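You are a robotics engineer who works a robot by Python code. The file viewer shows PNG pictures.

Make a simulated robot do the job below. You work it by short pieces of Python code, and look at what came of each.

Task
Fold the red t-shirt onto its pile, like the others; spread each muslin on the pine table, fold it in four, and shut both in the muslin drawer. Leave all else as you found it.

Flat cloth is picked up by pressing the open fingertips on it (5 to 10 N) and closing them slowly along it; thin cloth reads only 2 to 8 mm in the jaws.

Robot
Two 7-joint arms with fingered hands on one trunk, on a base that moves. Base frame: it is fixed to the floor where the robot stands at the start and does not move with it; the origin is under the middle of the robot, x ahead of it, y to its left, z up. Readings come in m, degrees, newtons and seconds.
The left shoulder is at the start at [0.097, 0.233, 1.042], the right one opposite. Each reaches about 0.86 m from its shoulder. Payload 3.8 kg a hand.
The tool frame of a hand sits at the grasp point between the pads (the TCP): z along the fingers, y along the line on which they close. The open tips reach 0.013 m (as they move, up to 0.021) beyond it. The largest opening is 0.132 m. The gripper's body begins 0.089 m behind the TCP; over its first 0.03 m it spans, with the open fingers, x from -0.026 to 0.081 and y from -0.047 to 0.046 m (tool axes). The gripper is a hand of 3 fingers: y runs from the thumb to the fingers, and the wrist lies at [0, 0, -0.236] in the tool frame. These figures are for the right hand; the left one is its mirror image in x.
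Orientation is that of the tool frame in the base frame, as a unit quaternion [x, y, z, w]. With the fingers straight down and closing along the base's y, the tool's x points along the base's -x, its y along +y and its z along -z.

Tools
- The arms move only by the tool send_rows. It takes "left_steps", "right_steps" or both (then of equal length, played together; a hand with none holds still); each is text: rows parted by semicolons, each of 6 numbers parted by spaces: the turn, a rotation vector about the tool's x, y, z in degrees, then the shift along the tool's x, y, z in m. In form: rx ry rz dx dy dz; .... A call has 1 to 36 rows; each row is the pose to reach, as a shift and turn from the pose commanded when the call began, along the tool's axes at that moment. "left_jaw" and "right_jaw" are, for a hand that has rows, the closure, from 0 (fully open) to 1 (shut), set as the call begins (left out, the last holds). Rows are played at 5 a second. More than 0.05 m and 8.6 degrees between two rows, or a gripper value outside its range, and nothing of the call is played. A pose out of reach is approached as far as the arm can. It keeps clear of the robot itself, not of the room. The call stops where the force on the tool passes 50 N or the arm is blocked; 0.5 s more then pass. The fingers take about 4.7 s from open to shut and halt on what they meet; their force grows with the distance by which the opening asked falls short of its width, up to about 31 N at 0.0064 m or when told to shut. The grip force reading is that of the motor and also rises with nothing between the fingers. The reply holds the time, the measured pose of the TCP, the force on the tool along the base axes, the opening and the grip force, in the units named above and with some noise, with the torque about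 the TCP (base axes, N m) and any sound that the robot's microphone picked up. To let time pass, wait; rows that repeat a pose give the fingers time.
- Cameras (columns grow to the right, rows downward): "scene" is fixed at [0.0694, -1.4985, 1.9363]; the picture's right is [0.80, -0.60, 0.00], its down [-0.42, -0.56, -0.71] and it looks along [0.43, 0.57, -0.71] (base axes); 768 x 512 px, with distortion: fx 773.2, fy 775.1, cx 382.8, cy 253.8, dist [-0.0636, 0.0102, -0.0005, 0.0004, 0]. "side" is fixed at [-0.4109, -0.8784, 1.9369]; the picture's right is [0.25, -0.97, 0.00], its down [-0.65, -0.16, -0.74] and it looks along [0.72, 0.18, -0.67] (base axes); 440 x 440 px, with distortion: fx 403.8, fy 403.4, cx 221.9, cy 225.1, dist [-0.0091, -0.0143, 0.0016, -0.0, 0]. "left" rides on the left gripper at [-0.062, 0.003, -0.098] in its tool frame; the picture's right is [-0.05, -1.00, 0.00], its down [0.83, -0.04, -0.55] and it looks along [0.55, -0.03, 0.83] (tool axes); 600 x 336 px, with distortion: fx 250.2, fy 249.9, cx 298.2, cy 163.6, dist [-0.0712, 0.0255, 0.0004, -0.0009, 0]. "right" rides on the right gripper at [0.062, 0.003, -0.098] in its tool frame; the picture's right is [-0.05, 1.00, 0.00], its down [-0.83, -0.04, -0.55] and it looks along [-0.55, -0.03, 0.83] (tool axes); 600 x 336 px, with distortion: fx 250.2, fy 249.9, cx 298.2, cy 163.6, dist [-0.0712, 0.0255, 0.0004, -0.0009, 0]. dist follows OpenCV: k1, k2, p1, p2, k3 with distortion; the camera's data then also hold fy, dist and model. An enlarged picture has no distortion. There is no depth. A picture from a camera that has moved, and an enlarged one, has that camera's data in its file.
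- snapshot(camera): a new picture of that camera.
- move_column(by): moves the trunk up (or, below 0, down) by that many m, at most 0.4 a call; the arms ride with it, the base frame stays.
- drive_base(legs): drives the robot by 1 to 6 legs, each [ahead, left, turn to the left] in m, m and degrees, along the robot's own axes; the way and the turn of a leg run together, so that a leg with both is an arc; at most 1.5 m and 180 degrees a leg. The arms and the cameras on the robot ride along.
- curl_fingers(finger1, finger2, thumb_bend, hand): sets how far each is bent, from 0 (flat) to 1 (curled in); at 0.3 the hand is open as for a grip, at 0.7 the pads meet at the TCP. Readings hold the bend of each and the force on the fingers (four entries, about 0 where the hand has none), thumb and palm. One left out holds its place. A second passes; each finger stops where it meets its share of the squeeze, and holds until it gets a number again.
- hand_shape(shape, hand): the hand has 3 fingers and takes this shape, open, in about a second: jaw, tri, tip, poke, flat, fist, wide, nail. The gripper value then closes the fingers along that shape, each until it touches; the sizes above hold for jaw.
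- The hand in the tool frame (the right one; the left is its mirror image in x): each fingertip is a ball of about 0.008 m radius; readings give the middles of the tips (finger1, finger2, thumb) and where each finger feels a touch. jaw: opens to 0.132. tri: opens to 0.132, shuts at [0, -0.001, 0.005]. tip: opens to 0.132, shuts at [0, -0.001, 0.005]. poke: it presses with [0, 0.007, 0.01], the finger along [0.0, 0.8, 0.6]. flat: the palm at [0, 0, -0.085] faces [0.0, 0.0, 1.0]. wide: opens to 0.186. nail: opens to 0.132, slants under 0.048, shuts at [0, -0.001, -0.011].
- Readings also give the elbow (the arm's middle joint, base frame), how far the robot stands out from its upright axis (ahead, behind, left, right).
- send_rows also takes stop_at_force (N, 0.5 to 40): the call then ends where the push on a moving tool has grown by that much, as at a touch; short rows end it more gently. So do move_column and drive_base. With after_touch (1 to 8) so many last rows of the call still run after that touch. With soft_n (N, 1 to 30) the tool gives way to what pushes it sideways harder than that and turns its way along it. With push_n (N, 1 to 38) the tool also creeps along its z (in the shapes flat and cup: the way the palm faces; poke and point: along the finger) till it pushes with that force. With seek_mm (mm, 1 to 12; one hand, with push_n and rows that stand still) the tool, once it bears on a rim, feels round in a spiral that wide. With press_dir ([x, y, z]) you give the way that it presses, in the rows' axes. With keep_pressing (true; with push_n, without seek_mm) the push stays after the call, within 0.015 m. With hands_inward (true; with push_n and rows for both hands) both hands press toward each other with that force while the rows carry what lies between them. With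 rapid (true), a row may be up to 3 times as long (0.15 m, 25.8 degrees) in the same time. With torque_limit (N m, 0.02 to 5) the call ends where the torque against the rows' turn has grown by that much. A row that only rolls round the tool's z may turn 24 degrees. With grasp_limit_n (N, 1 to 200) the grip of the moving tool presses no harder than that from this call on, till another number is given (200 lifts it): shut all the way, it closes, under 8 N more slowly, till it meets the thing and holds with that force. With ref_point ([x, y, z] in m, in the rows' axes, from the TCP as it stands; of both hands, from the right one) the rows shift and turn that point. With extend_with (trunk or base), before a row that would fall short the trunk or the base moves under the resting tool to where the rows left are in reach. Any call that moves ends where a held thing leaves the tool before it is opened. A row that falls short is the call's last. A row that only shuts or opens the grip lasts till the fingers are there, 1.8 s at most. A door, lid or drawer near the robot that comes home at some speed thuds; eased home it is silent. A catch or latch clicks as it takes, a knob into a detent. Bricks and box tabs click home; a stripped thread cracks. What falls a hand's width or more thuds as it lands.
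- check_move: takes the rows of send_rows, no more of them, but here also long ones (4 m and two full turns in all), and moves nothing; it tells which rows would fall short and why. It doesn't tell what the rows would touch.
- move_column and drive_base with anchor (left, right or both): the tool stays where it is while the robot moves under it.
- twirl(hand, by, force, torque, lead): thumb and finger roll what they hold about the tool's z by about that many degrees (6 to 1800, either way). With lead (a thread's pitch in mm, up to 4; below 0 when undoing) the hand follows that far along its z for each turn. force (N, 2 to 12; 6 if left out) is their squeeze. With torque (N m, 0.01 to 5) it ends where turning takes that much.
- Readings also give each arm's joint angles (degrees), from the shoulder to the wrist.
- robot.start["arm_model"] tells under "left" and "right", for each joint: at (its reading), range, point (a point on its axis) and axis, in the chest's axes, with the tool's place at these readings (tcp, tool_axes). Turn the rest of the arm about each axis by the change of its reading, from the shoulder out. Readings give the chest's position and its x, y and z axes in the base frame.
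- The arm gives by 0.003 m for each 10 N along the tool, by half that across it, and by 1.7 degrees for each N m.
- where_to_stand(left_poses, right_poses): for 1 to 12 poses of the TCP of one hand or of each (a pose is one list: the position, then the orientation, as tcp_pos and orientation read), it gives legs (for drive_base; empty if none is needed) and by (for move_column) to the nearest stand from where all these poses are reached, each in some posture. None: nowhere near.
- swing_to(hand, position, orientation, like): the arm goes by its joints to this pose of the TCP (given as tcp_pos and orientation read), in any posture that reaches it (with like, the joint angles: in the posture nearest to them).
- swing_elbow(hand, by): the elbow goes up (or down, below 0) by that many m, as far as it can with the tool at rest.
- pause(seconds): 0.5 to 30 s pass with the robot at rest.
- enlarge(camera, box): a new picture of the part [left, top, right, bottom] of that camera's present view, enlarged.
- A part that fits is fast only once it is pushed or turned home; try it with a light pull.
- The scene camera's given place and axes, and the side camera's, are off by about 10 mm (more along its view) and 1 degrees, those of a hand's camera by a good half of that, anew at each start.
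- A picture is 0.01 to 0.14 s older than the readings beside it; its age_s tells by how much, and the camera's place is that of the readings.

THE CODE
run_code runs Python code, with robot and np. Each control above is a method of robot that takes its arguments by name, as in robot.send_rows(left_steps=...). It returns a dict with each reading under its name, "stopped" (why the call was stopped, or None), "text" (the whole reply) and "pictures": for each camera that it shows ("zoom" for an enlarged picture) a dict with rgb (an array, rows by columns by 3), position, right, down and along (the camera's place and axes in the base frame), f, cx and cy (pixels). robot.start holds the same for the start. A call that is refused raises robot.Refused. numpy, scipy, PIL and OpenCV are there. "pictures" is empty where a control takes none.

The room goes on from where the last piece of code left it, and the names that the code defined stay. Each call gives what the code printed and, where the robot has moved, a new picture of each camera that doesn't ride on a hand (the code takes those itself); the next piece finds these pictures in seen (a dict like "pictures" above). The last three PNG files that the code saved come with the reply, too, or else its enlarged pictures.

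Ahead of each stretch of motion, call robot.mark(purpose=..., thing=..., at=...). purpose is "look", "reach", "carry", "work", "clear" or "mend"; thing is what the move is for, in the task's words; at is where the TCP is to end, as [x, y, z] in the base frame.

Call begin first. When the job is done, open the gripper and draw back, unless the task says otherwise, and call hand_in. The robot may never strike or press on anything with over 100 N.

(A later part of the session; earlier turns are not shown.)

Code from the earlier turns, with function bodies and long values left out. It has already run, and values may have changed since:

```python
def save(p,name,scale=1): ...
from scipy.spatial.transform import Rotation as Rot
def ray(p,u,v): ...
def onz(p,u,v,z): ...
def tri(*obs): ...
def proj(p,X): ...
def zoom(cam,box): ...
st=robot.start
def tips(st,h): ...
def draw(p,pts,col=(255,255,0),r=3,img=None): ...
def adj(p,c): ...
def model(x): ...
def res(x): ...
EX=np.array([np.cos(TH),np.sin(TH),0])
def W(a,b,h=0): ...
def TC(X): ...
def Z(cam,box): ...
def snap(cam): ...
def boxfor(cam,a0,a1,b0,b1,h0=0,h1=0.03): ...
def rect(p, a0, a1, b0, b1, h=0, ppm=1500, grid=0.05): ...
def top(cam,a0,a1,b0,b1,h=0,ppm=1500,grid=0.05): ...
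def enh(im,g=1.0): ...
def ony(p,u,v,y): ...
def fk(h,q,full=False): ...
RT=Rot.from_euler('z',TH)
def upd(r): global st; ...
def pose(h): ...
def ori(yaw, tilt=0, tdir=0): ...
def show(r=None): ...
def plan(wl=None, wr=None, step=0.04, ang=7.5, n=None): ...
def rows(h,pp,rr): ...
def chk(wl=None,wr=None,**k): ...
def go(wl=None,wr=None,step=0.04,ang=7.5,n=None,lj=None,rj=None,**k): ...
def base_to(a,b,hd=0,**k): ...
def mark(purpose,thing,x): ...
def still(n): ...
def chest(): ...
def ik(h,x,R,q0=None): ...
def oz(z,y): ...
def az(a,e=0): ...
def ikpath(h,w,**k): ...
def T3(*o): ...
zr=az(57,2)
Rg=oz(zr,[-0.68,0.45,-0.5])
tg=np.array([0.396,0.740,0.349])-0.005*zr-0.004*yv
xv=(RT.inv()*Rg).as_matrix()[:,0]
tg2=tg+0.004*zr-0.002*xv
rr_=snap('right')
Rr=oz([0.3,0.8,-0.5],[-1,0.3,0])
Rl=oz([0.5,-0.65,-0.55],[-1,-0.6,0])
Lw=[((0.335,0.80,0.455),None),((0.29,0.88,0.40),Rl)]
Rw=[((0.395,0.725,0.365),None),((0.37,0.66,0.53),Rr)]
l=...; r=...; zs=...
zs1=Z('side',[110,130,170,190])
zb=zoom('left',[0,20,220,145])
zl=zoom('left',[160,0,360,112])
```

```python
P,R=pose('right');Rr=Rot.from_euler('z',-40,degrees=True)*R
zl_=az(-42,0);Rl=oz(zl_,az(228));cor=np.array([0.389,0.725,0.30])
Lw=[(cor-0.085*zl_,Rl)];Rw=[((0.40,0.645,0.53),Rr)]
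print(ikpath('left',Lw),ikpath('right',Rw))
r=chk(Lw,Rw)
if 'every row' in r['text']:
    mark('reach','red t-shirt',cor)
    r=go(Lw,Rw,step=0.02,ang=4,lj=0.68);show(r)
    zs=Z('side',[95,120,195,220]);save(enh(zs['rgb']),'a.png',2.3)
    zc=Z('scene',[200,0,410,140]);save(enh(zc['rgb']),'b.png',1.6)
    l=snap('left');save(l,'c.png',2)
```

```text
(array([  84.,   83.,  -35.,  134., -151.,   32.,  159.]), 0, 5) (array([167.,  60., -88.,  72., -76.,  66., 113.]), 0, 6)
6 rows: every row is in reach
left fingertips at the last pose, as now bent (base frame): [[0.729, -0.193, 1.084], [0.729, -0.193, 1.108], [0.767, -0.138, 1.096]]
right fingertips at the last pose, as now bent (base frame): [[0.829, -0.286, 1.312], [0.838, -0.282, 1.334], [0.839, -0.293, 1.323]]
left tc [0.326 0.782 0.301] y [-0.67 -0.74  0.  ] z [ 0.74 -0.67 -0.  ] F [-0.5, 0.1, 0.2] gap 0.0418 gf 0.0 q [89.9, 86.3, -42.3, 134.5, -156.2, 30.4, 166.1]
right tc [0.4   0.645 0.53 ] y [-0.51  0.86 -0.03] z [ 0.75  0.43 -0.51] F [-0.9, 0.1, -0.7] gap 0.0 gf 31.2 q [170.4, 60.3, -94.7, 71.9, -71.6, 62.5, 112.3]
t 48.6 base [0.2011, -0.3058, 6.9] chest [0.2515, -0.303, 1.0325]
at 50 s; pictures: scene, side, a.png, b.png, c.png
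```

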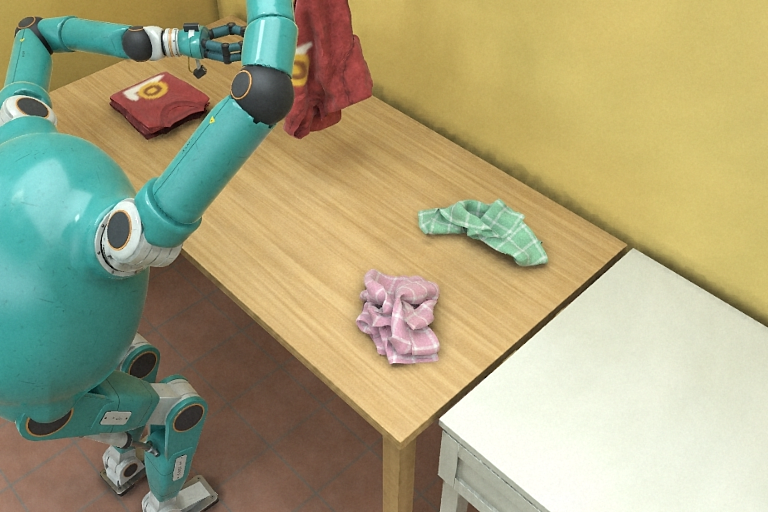

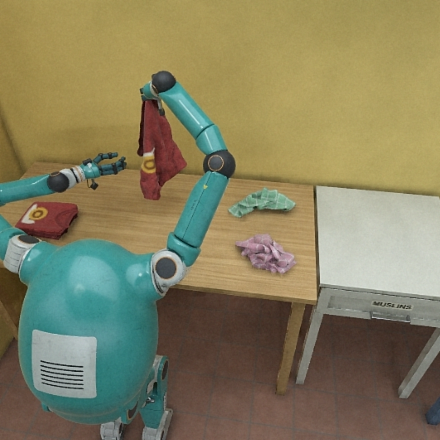

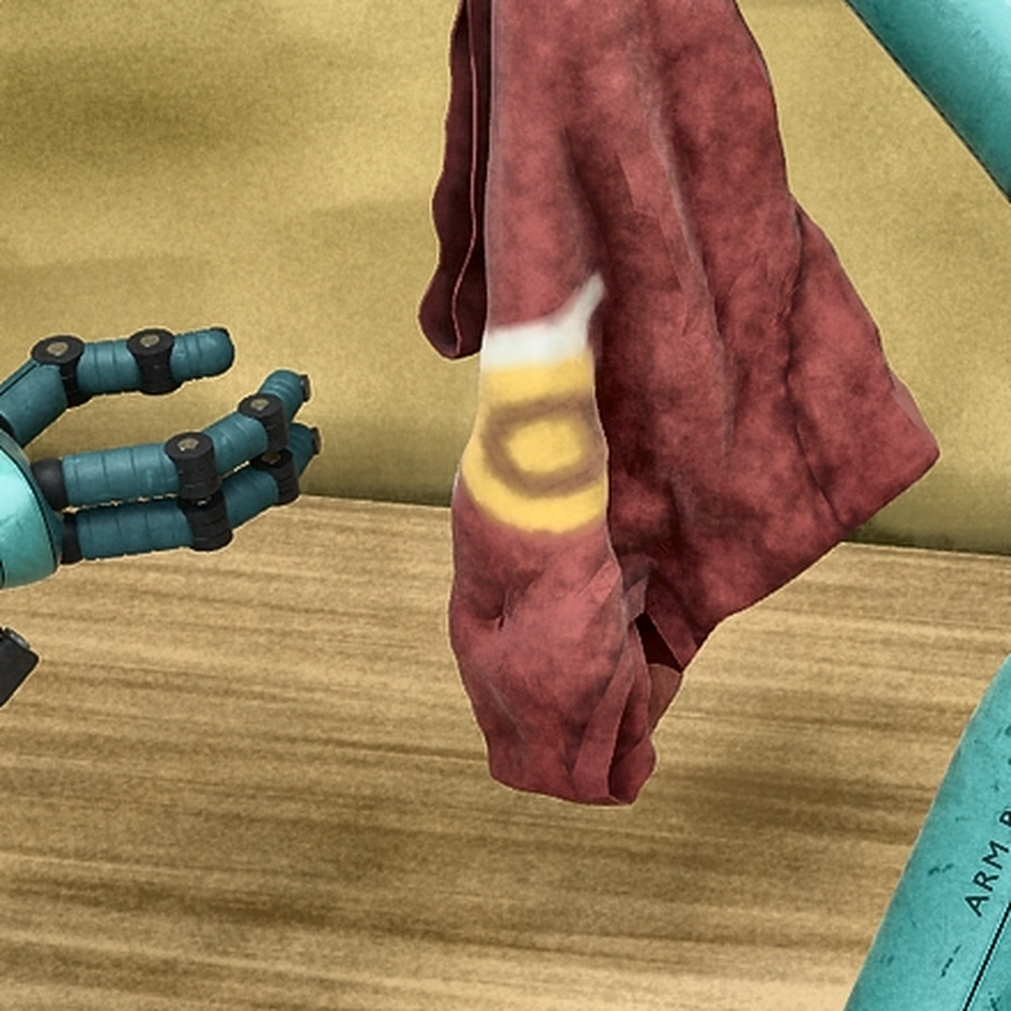

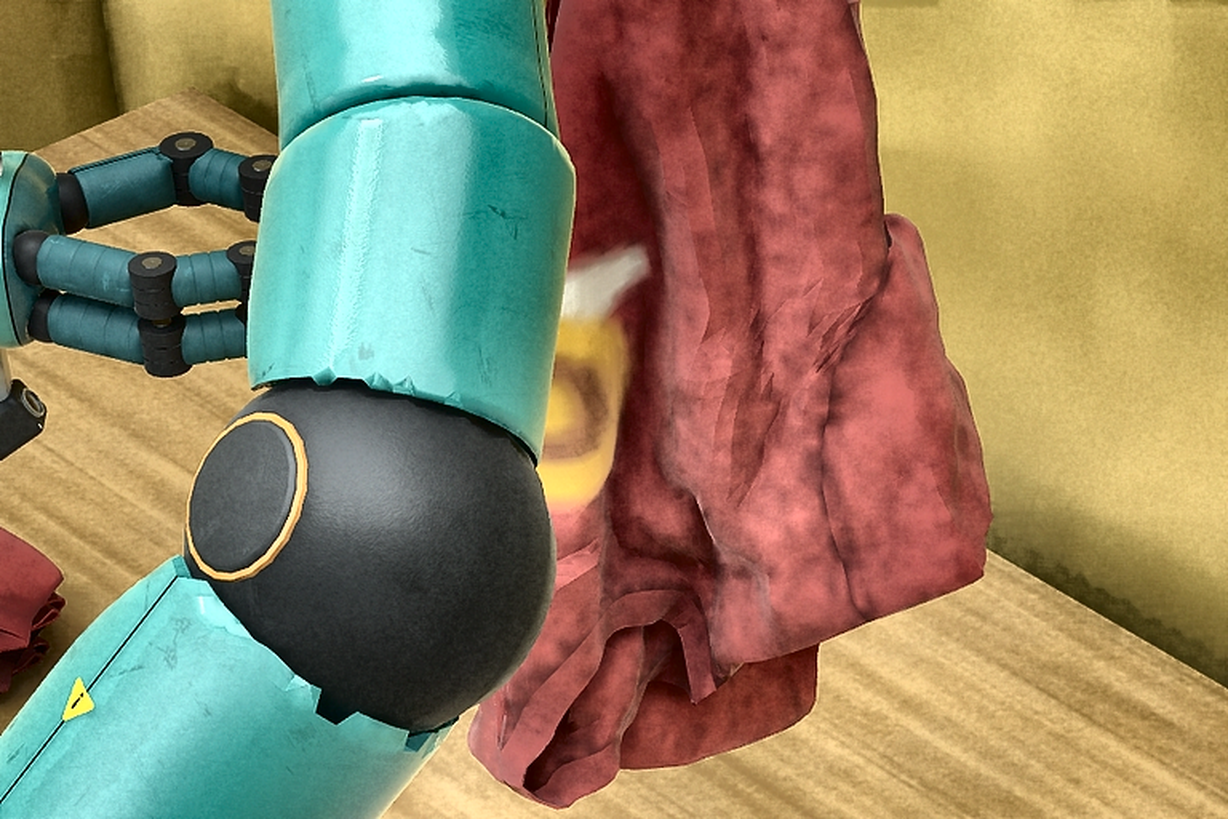

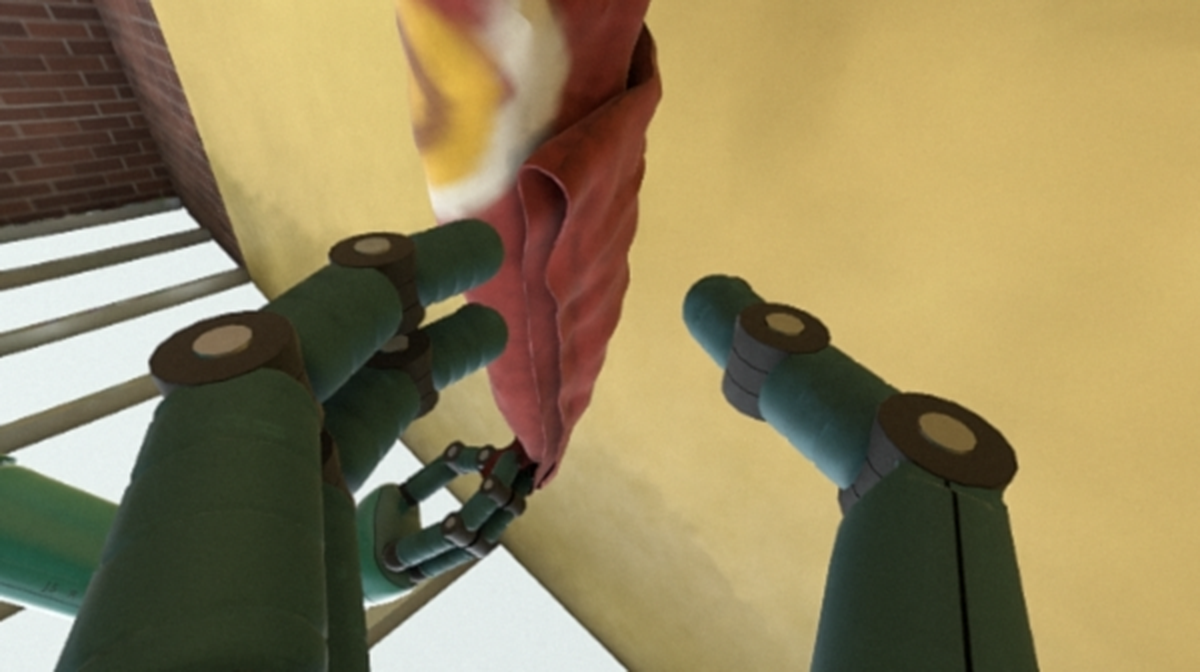

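```python
zs=Z('side',[120,130,170,180]);l=snap('left');zl=zoom('left',[200,0,380,160])
save(enh(zs['rgb']),'a.png',2.3);save(enh(zl['rgb']),'c.png',2)
```

```text
at 50 s; pictures: a.png, c.png
```

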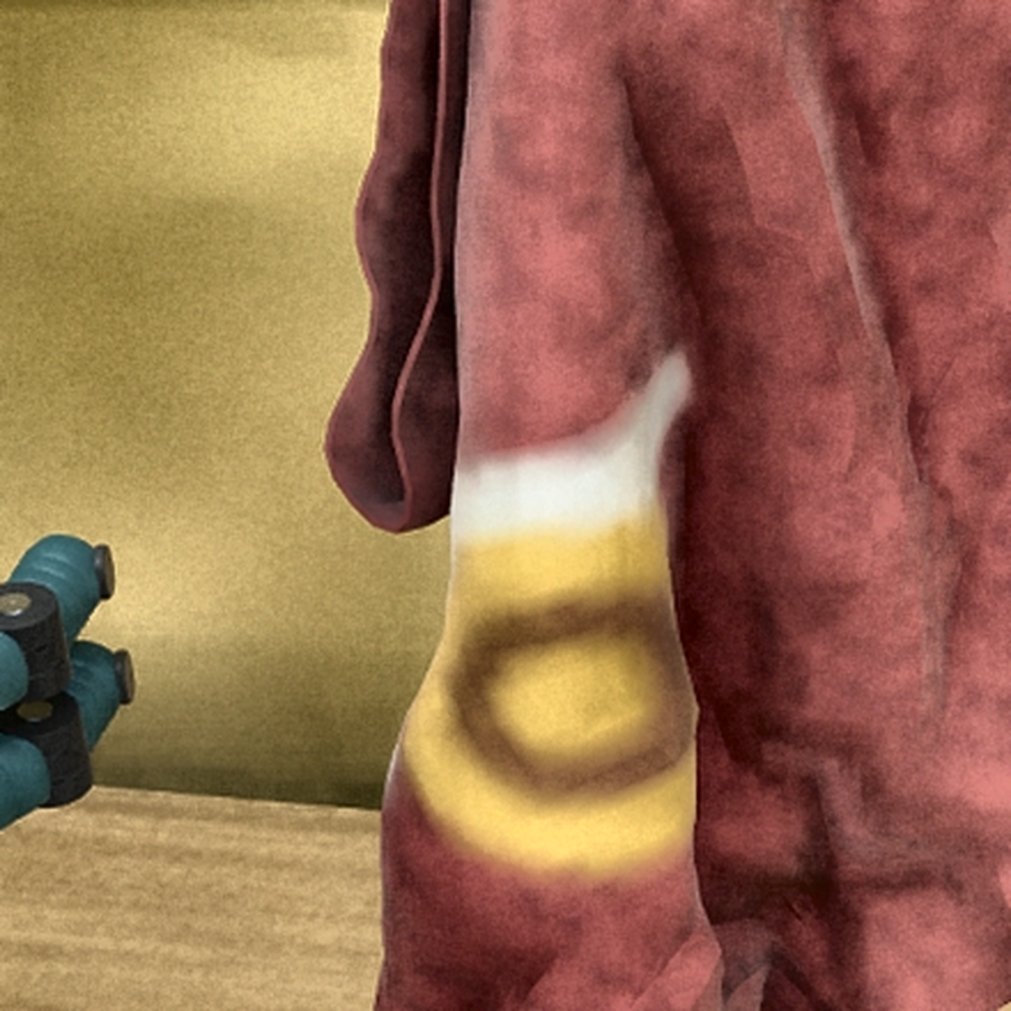

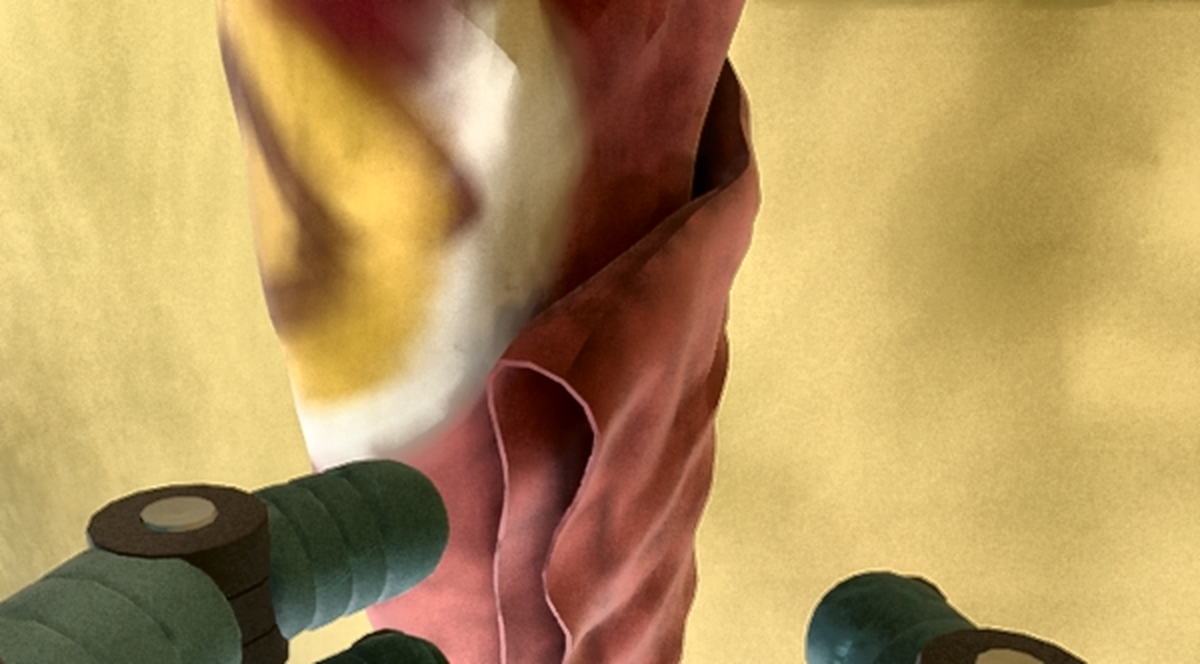

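```python
print(T3((zs,402,528,2.3),(zl,503,364,2)),T3((zs,393,420,2.3),(zl,507,480,2)),T3((zs,327,445,2.3),(zl,598,435,2)),T3((zs,375,300,2.3),(zl,544,578,2)))
print('lf',T3((zs,60,572,2.3),(zl,385,520,2)),[TC(t) for t in tips(st,'left')])
# seam direction: far fold ray
for d in(0.24,0.27,0.30): o,rr=ray(zl,748/2,165/2);print(TC(o+rr*d))
```

```text
(array([0.3693, 0.7111, 0.2914]), [0.0002, 0.0002]) (array([0.371 , 0.7099, 0.3142]), [0.0005, 0.0005]) (array([0.3781, 0.7268, 0.3025]), [0.0008, 0.0008]) (array([0.3779, 0.7127, 0.3364]), [0.0001, 0.0001])
lf (array([0.3188, 0.7544, 0.2998]), [0.0102, 0.0102]) [array([0.3104, 0.7561, 0.2884]), array([0.3107, 0.7571, 0.3133]), array([0.3495, 0.8017, 0.3001])]
[0.4444 0.7054 0.2642]
[0.4686 0.688  0.2674]
[0.4928 0.6706 0.2706]
at 50 s; pictures: none, as the robot has not moved
```

```python
zl_=az(-24,-8);Rl=oz(zl_,az(246));tg=np.array([0.393,0.7185,0.306])
Lw=[(tg-0.045*zl_,Rl),(tg,Rl)]
print(ikpath('left',Lw));r=chk(Lw)
if 'every row' in r['text']:
    mark('reach','red t-shirt',tg)
    r=go(Lw,step=0.012,ang=5);show(r)
    zs=Z('side',[120,130,170,180]);save(enh(zs['rgb']),'a.png',2.3)
    l=snap('left');save(l,'c.png',2)
```

```text
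(array([ 111.,   61.,  -54.,  123., -153.,   67.,  162.]), 0, 4)
4 rows: every row is in reach
left fingertips at the last pose, as now bent (base frame): [[0.811, -0.247, 1.09], [0.815, -0.248, 1.113], [0.83, -0.191, 1.102]]
left tc [0.393 0.718 0.306] y [-0.41 -0.91 -0.  ] z [ 0.9  -0.4  -0.14] F [-0.6, 0.1, 0.1] gap 0.042 gf 0.1 q [102.0, 54.6, -42.0, 122.4, -154.1, 71.6, 151.7]
right tc [0.4   0.645 0.53 ] y [-0.51  0.86 -0.03] z [ 0.75  0.43 -0.51] F [-0.5, 0.0, -0.7] gap 0.0 gf 31.3 q [170.3, 60.3, -94.5, 71.7, -71.7, 62.6, 112.2]
t 52.5 base [0.2011, -0.3058, 6.9] chest [0.2517, -0.3032, 1.032]
at 53 s; pictures: scene, side, a.png, c.png
```

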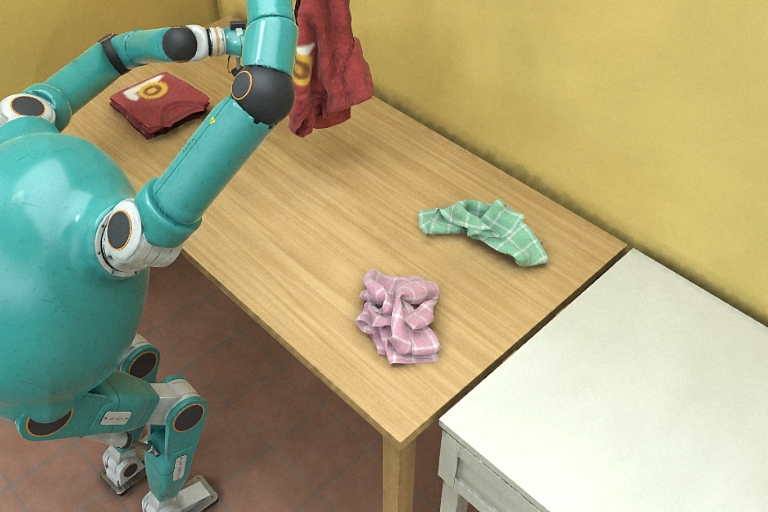

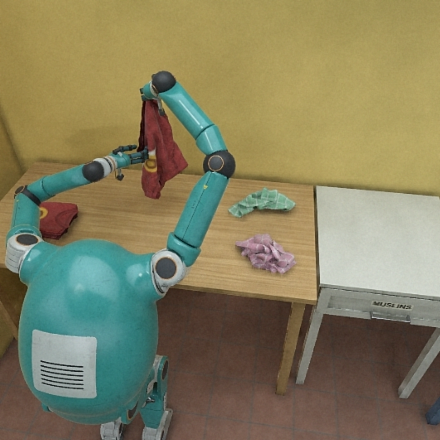

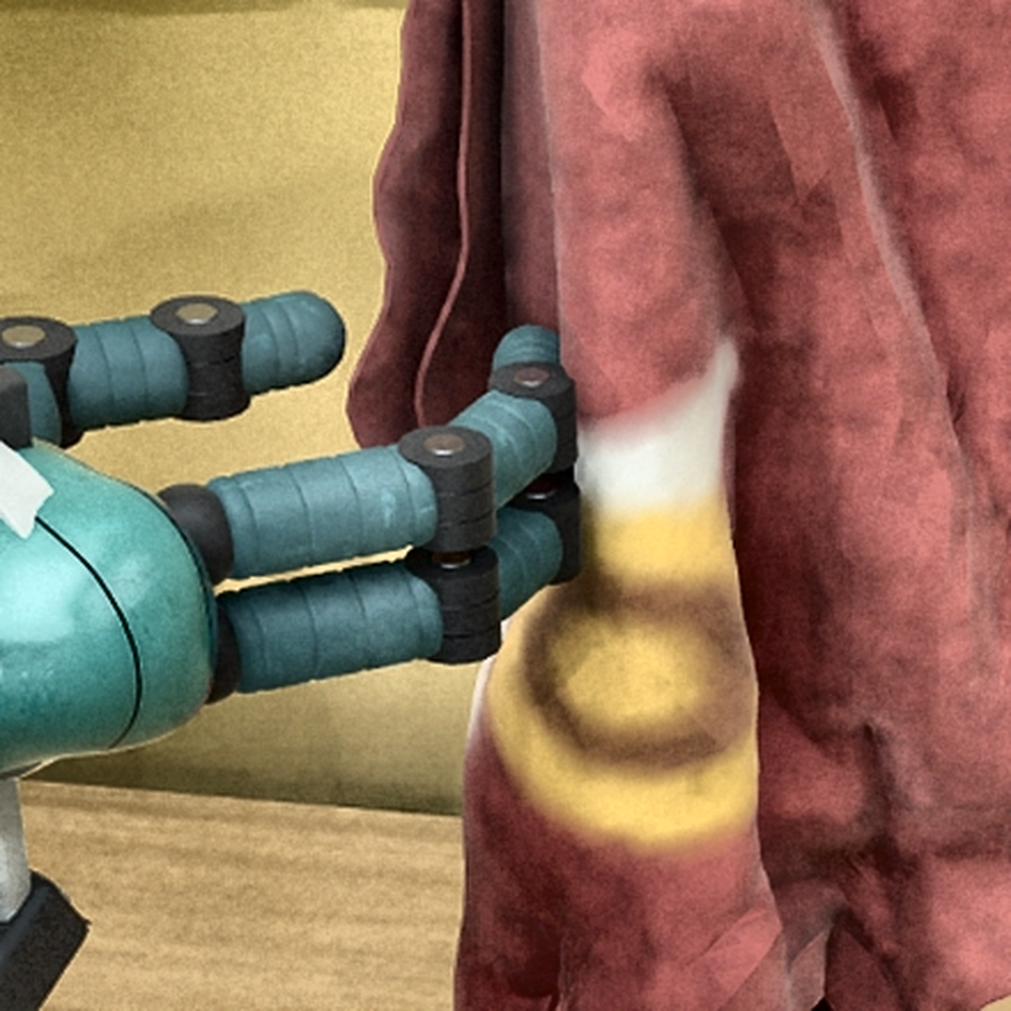

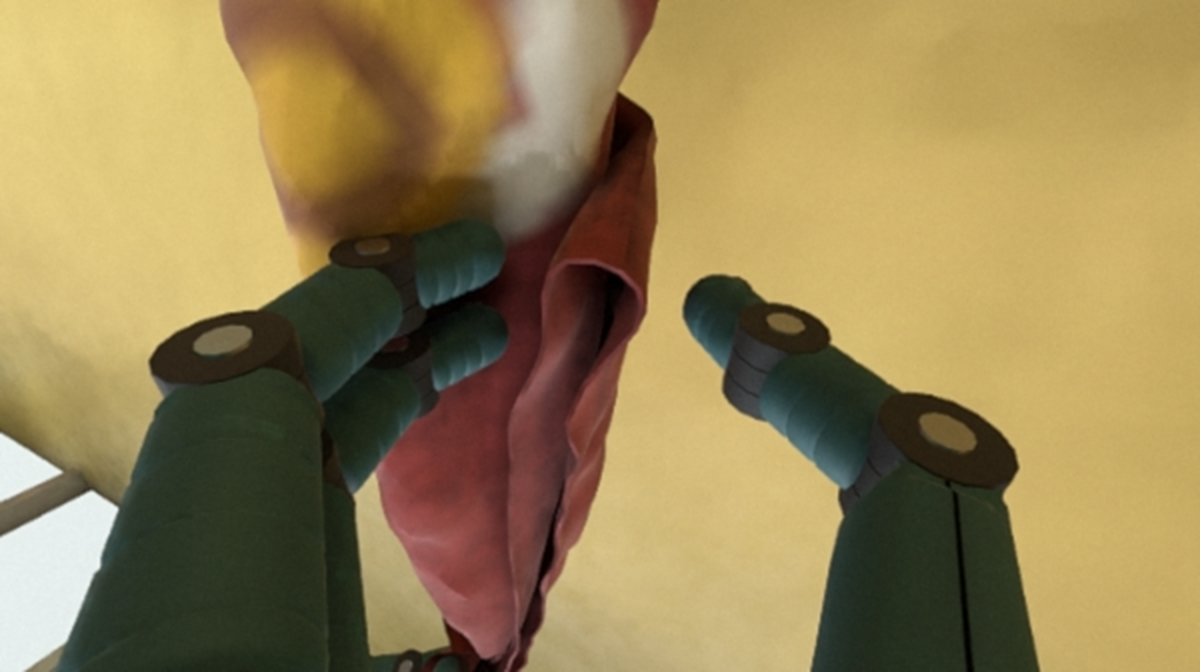

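```python
P,R=pose('left')
for o in[((zs,348,410,2.3),(l,645,305,2)),((zs,418,395,2.3),(l,538,355,2)),((zs,388,290,2.3),(l,568,440,2))]:
    X,e=T3(*o);print(X,e,R.inv().apply(W(*X)-P))
X,e=T3((zs,305,330,2.3),(l,722,312,2));print(R.inv().apply(W(*X)-P),e,st['left_fingertips'])
```

```text
[0.3944 0.7287 0.3012] [0.0003, 0.0003] [-0.0051 -0.0098 -0.0026]
[0.382  0.7088 0.3136] [0.0001, 0.0001] [ 0.0068  0.0134 -0.0075]
[0.3843 0.7141 0.3358] [0.002, 0.002] [ 0.0287  0.0076 -0.0106]
[ 0.0018 -0.0306  0.0079] [0.0008, 0.0008] [[-0.0122, 0.0295, 0.0054], [0.0127, 0.0285, 0.0049], [-0.0005, -0.0306, 0.0038]]
at 53 s; pictures: none, as the robot has not moved
```

```python
r=upd(robot.send_rows(left_steps='0 0 0 0 0 0.002; '+'; '.join(['0 0 0 0 0 0.003']*7),left_jaw=1));show(r);print(st['left_fingertips'])
l=snap('left');save(l,'c.png',2)
```

```text
left tc [0.396 0.717 0.306] y [-0.41 -0.91 -0.  ] z [ 0.9  -0.4  -0.14] F [-0.6, -0.1, 0.1] gap 0.0 gf 26.6 q [102.4, 54.8, -42.7, 121.9, -154.1, 71.0, 152.1]
right tc [0.4   0.645 0.53 ] y [-0.51  0.86 -0.03] z [ 0.75  0.43 -0.51] F [-0.5, 0.1, -0.8] gap 0.0 gf 31.1 q [170.3, 60.3, -94.5, 71.8, -71.7, 62.6, 112.2]
t 57.9 base [0.2011, -0.3058, 6.9] chest [0.2516, -0.3032, 1.0321]
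[[-0.0118, 0.0043, 0.0071], [0.0128, 0.0054, 0.0068], [-0.0003, -0.0088, 0.006]]
at 58 s; pictures: scene, side, c.png
```

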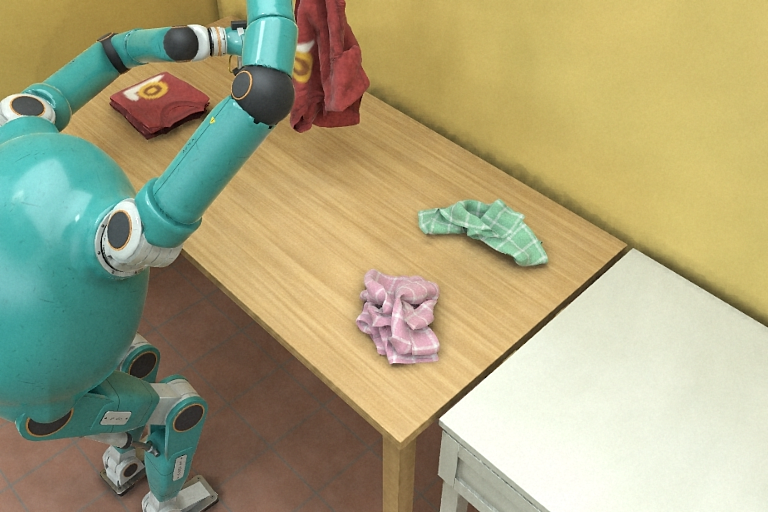

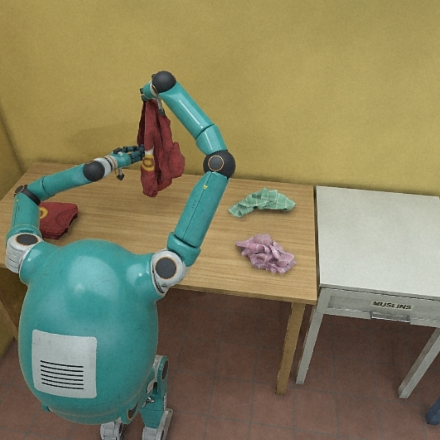

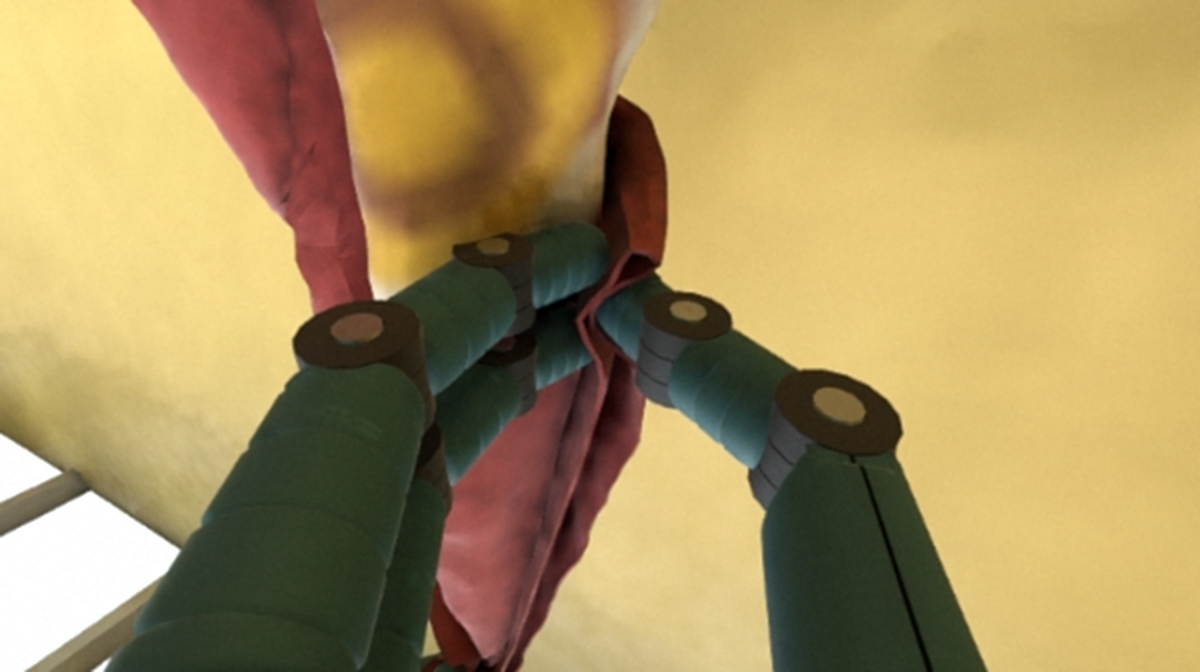

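```python
Rl=oz([0.6,-0.45,-0.66],[-1,0,0]);Rr=oz([0.6,0.45,-0.66],[-1,0,0])
Lw=[((0.43,0.785,0.375),oz([0.85,-0.42,-0.35],[-0.7,-0.7,0])),((0.52,0.812,0.46),Rl)];Rw=[((0.45,0.615,0.51),oz([0.7,0.44,-0.58],[-0.8,0.6,0])),((0.52,0.578,0.46),Rr)]
o=plan(Lw,Rw,step=0.02,ang=5);print(np.linalg.norm(o['left'][0]-o['right'][0],axis=1))
print(ikpath('left',Lw),ikpath('right',Rw))
r=chk(Lw,Rw)
if 'every row' in r['text']:
    mark('work','red t-shirt',(0.52,0.812,0.46))
    r=go(Lw,Rw,step=0.02,ang=5);show(r)
    zs=Z('side',[70,70,230,230]);save(enh(zs['rgb']),'a.png',2.3)
```

```text
[0.2275 0.2224 0.2199 0.2189 0.2184 0.2175 0.2175 0.2184 0.22   0.2222
 0.2248 0.2274 0.23   0.2322 0.234 ]
(array([151.,  35., -48.,  11., -97.,  83.,  26.]), 4.4, 9) (array([154.,  38., -86.,  11., -61.,  80.,  25.]), 2.1, 7)
9 rows: left hand would fall short: row 9 (row 9: the arm is stretched; short by 0.004 m and 2.0 degrees; the last pose is in reach with the trunk moved by 0.05 m; with extend_with the robot looks for a place from which the rows are in reach)
right hand would fall short: row 9 (row 9: the arm is stretched; short by 0.006 m and 3.0 degrees; the last pose is in reach with the trunk moved by 0.05 m; with extend_with the robot looks for a place from which the rows are in reach)
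left fingertips at the last pose, as now bent (base frame): [[0.933, -0.105, 1.244], [0.936, -0.125, 1.257], [0.941, -0.111, 1.256]]
right fingertips at the last pose, as now bent (base frame): [[0.958, -0.348, 1.241], [0.957, -0.331, 1.258], [0.965, -0.342, 1.255]]
at 58 s; pictures: scene, side
```

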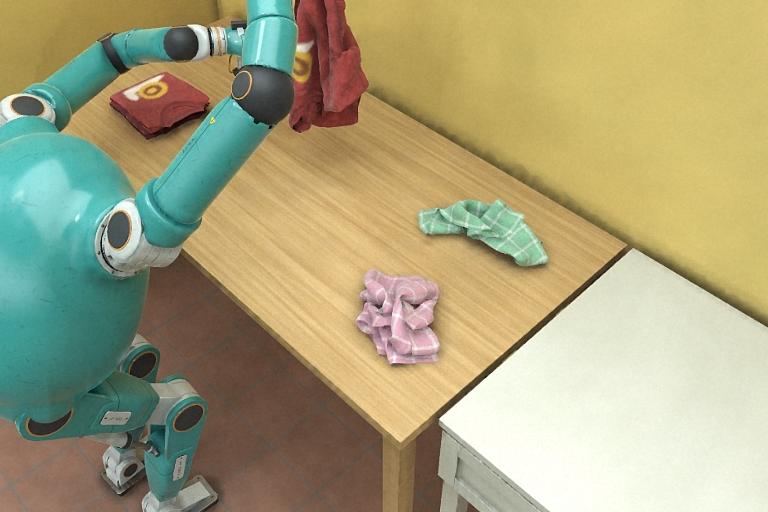

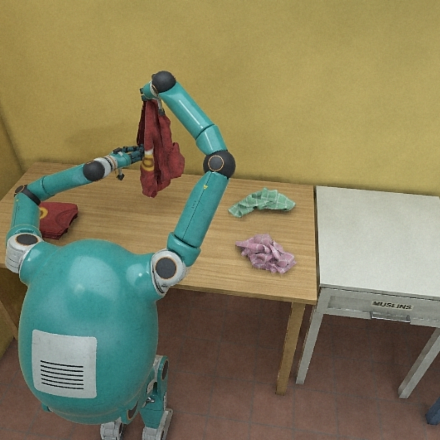

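```python
Rl=oz([0.82,-0.32,-0.48],[-0.6,-0.2,-0.7]);Rr=oz([0.82,0.32,-0.48],[-0.6,0.2,-0.7])
Lw=[((0.44,0.785,0.375),oz([0.87,-0.38,-0.3],[-0.55,-0.7,-0.35])),((0.54,0.812,0.45),Rl)];Rw=[((0.46,0.615,0.505),oz([0.78,0.38,-0.5],[-0.6,0.6,-0.35])),((0.54,0.578,0.45),Rr)]
print(ikpath('left',Lw),ikpath('right',Rw))
r=chk(Lw,Rw)
if 'every row' in r['text']:
    mark('work','red t-shirt',(0.54,0.812,0.45))
    r=go(Lw,Rw,step=0.018,ang=5);show(r)
    zs=Z('side',[70,70,230,230]);save(enh(zs['rgb']),'a.png',2.3)
```

```text
(array([ 137.,   50.,  -52.,   55., -108.,   70.,   41.]), 0, 9) (array([153.,  57., -91.,  58., -81.,  54.,  43.]), 0, 8)
9 rows: every row is in reach
left fingertips at the last pose, as now bent (base frame): [[0.956, -0.1, 1.236], [0.956, -0.123, 1.245], [0.96, -0.108, 1.248]]
right fingertips at the last pose, as now bent (base frame): [[0.983, -0.348, 1.233], [0.978, -0.328, 1.245], [0.985, -0.34, 1.247]]
left tc [0.54  0.812 0.45 ] y [-0.56 -0.24 -0.79] z [ 0.82 -0.32 -0.48] F [-0.7, 0.2, -0.3] gap 0.0 gf 30.9 q [137.3, 49.9, -52.9, 55.0, -106.7, 69.1, 40.9]
right tc [0.54  0.578 0.45 ] y [-0.56  0.24 -0.79] z [ 0.82  0.32 -0.48] F [-0.6, 0.0, -0.2] gap 0.0 gf 31.3 q [147.0, 56.5, -77.9, 57.6, -89.7, 58.9, 43.6]
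t 61.6 base [0.2011, -0.3058, 6.9] chest [0.2517, -0.3033, 1.0328]
at 62 s; pictures: scene, side, a.png
```

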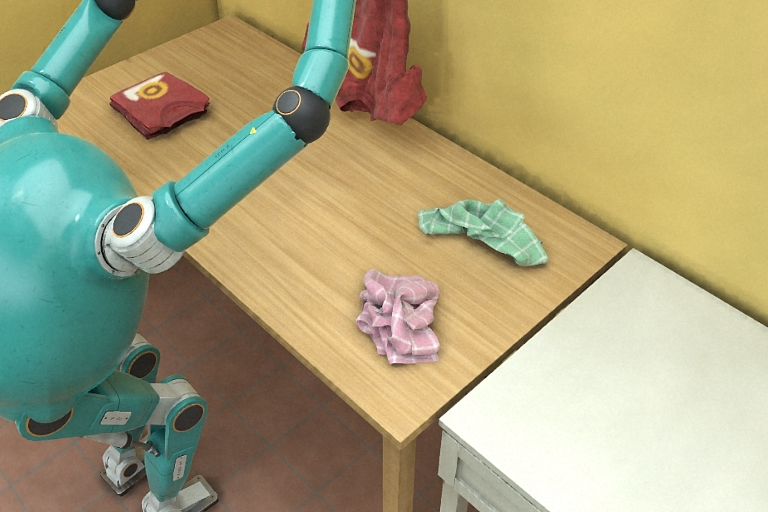

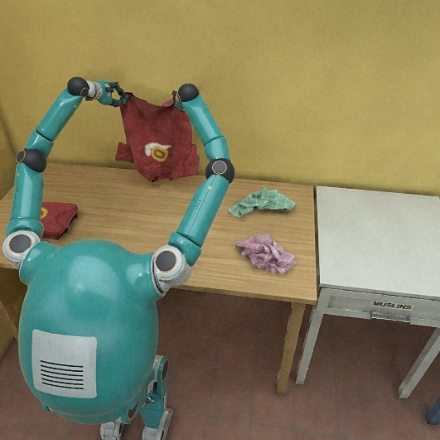

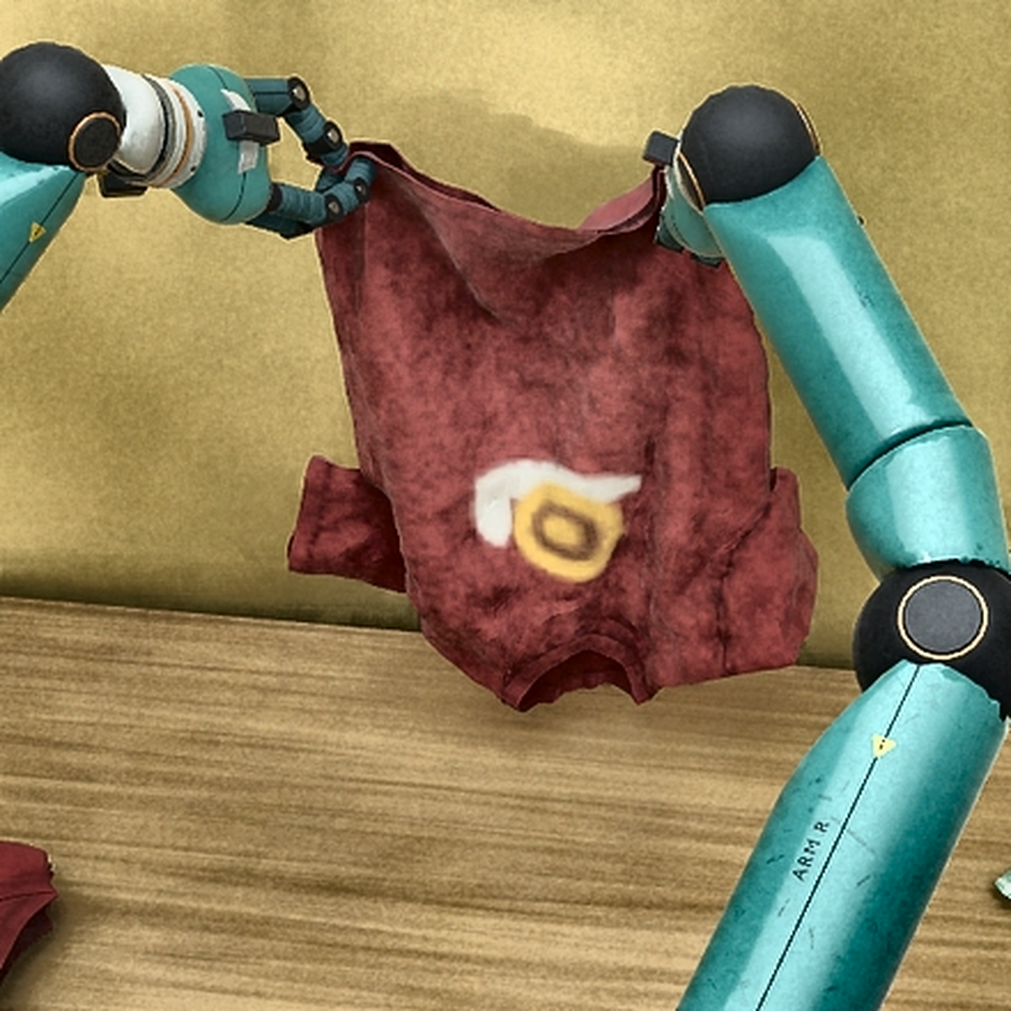

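```python
zc=Z('scene',[280,0,460,130]);save(enh(zc['rgb']),'b.png',1.6)
def ona(p,u,v,a):
    o,rr=ray(p,u,v);return TC(o+rr*(a-TC(o)[0])/(rr@EX))
for uv in[(525,710),(645,703),(290,568),(800,663)]: print([ona(zs,uv[0]/2.3,uv[1]/2.3,a) for a in(0.52,0.56,0.6)])
l=snap('left');rr_=snap('right');save(np.vstack([l['rgb'],rr_['rgb']]),'a.png',1.5)
```

```text
[array([0.52  , 0.7305, 0.0572]), array([0.56  , 0.7455, 0.0269]), array([ 0.6   ,  0.7605, -0.0035])]
[array([0.52  , 0.6402, 0.0729]), array([0.56  , 0.6526, 0.043 ]), array([0.6   , 0.6651, 0.0131])]
[array([0.52  , 0.8878, 0.1631]), array([0.56  , 0.9072, 0.1357]), array([0.6   , 0.9265, 0.1083])]
[array([0.52  , 0.5253, 0.1192]), array([0.56  , 0.5345, 0.0906]), array([0.6   , 0.5437, 0.062 ])]
at 66 s; pictures: b.png, a.png
```

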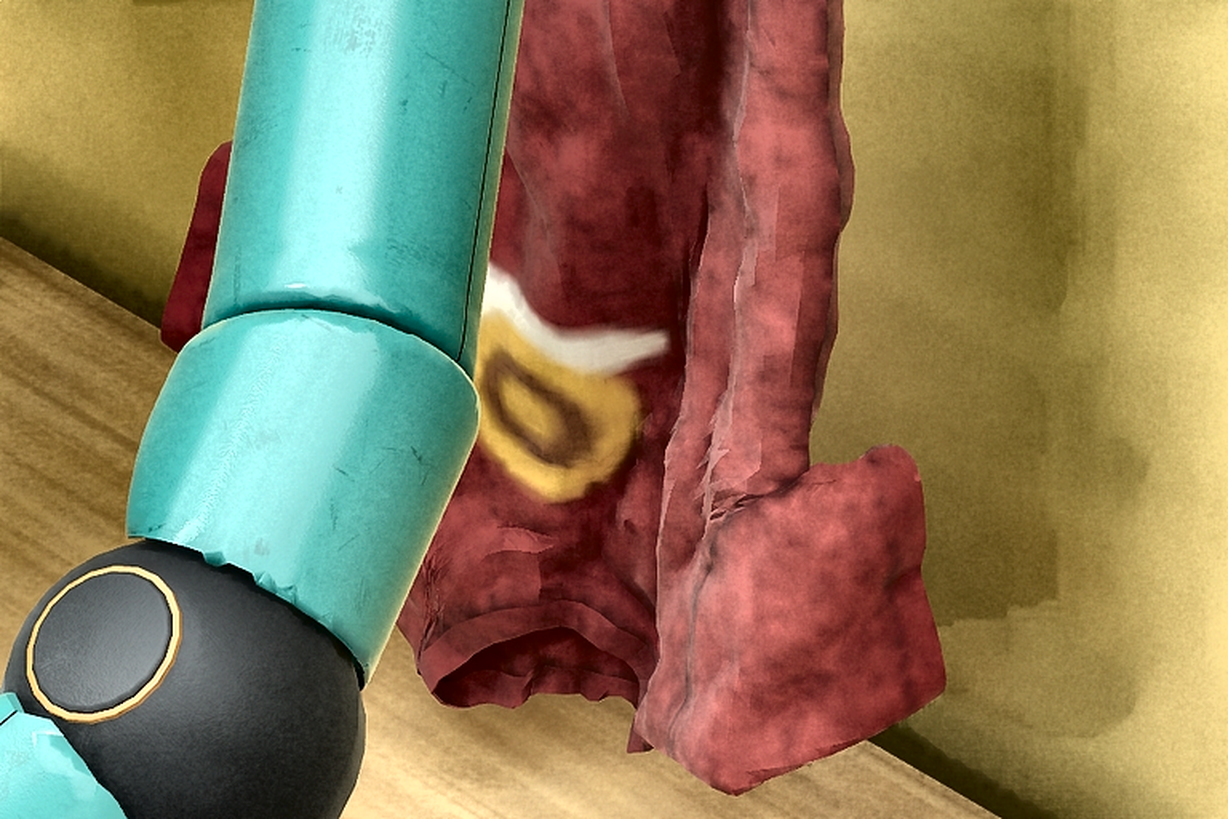

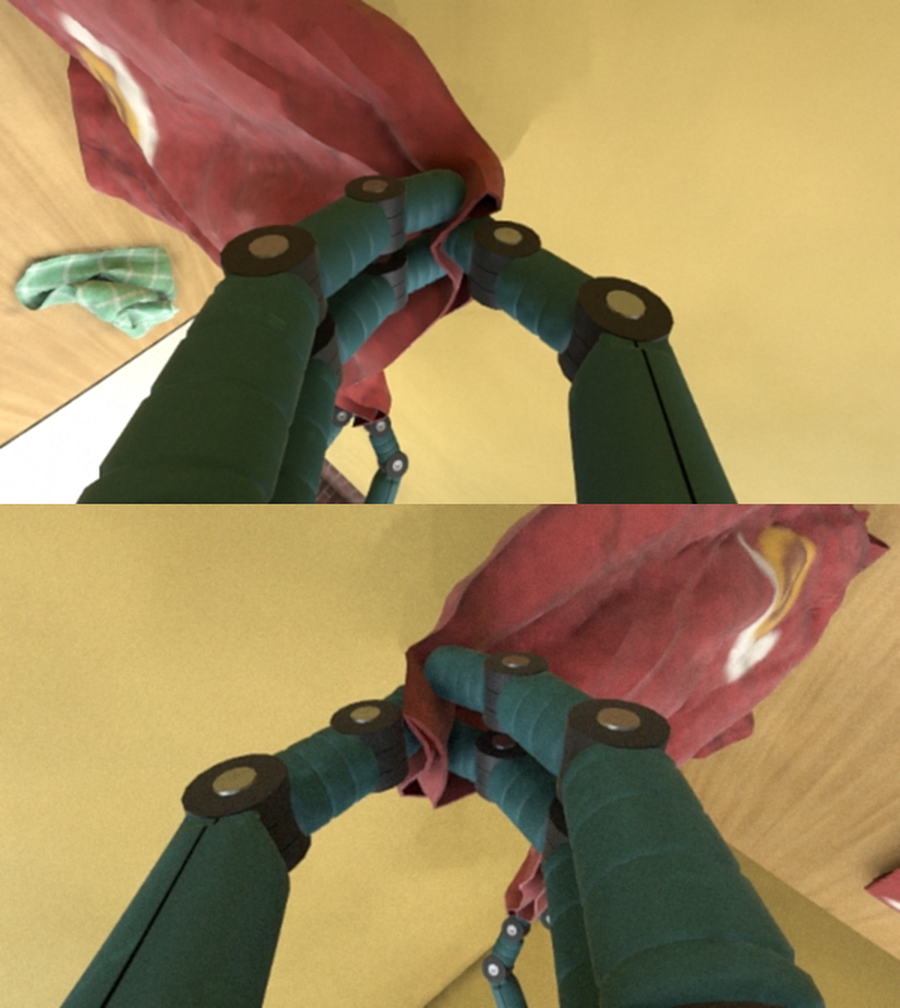

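```python
mark('work','red t-shirt',(0.10,0.825,0.025))
r=go([((0.54,0.826,0.425),None)],[((0.54,0.564,0.425),None)],step=0.005,stop_at_force=2);show(r)
zs=Z('side',[70,70,230,230]);save(enh(zs['rgb']),'a.png',2.3)
def sym(a,h,hw,z,y,bc=0.695):
    return ((a,bc+hw,h),oz([z[0],-z[1],z[2]],[y[0],-y[1],y[2]])),((a,bc-hw,h),oz(z,y))
hw=np.linalg.norm(pose('left')[0]-pose('right')[0])/2;print(hw)
wp=[sym(0.50,0.38,hw,[0.78,0.32,-0.54],[-0.6,0.2,-0.7]),sym(0.36,0.25,hw,[0.55,0.32,-0.77],[-0.8,0.1,-0.5]),sym(0.20,0.10,hw,[0.25,0.3,-0.92],[-1,0,-0.25]),sym(0.135,0.04,hw,[0.1,0.25,-0.96],[-1,0,0]),sym(0.10,0.026,hw,[0.05,0.22,-0.97],[-1,0,0])]
Lw=[w[0] for w in wp];Rw=[w[1] for w in wp]
print(ikpath('left',Lw),ikpath('right',Rw));r=chk(Lw,Rw)
```

```text
left tc [0.54  0.826 0.424] y [-0.56 -0.25 -0.79] z [ 0.82 -0.32 -0.48] F [-0.4, 0.1, -0.3] gap 0.0 gf 31.0 q [133.0, 53.7, -52.5, 61.7, -107.1, 67.6, 43.4]
right tc [0.54  0.564 0.425] y [-0.56  0.25 -0.79] z [ 0.82  0.32 -0.48] F [-0.4, -0.1, -0.7] gap 0.0 gf 31.7 q [144.4, 60.4, -78.1, 63.7, -90.9, 56.5, 45.9]
t 67.4 base [0.2011, -0.3058, 6.9] chest [0.2516, -0.3033, 1.0328]
0.13070219011171927
(array([ 73.,  52., -24., 141., -91., 112.,  91.]), 15.8, 15) (array([ 71.,  53., -22., 141., -90., 112.,  91.]), 18.8, 15)
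15 rows: left hand would fall short: row 15 (row 15: joint 4, 6 at its end (1 is at the shoulder); short by 0.02 m and 2.0 degrees; another posture of the arm reaches the last pose; with extend_with the robot looks for a place from which the rows are in reach)
right hand would fall short: row 15 (row 15: joint 4, 6 at its end (1 is at the shoulder); short by 0.029 m and 3.0 degrees; another posture of the arm reaches the last pose; with extend_with the robot looks for a place from which the rows are in reach)
left fingertips at the last pose, as now bent (base frame): [[0.511, -0.133, 0.815], [0.513, -0.157, 0.818], [0.52, -0.144, 0.818]]
right fingertips at the last pose, as now bent (base frame): [[0.538, -0.417, 0.811], [0.539, -0.394, 0.818], [0.548, -0.405, 0.816]]
at 68 s; pictures: scene, side, a.png
```

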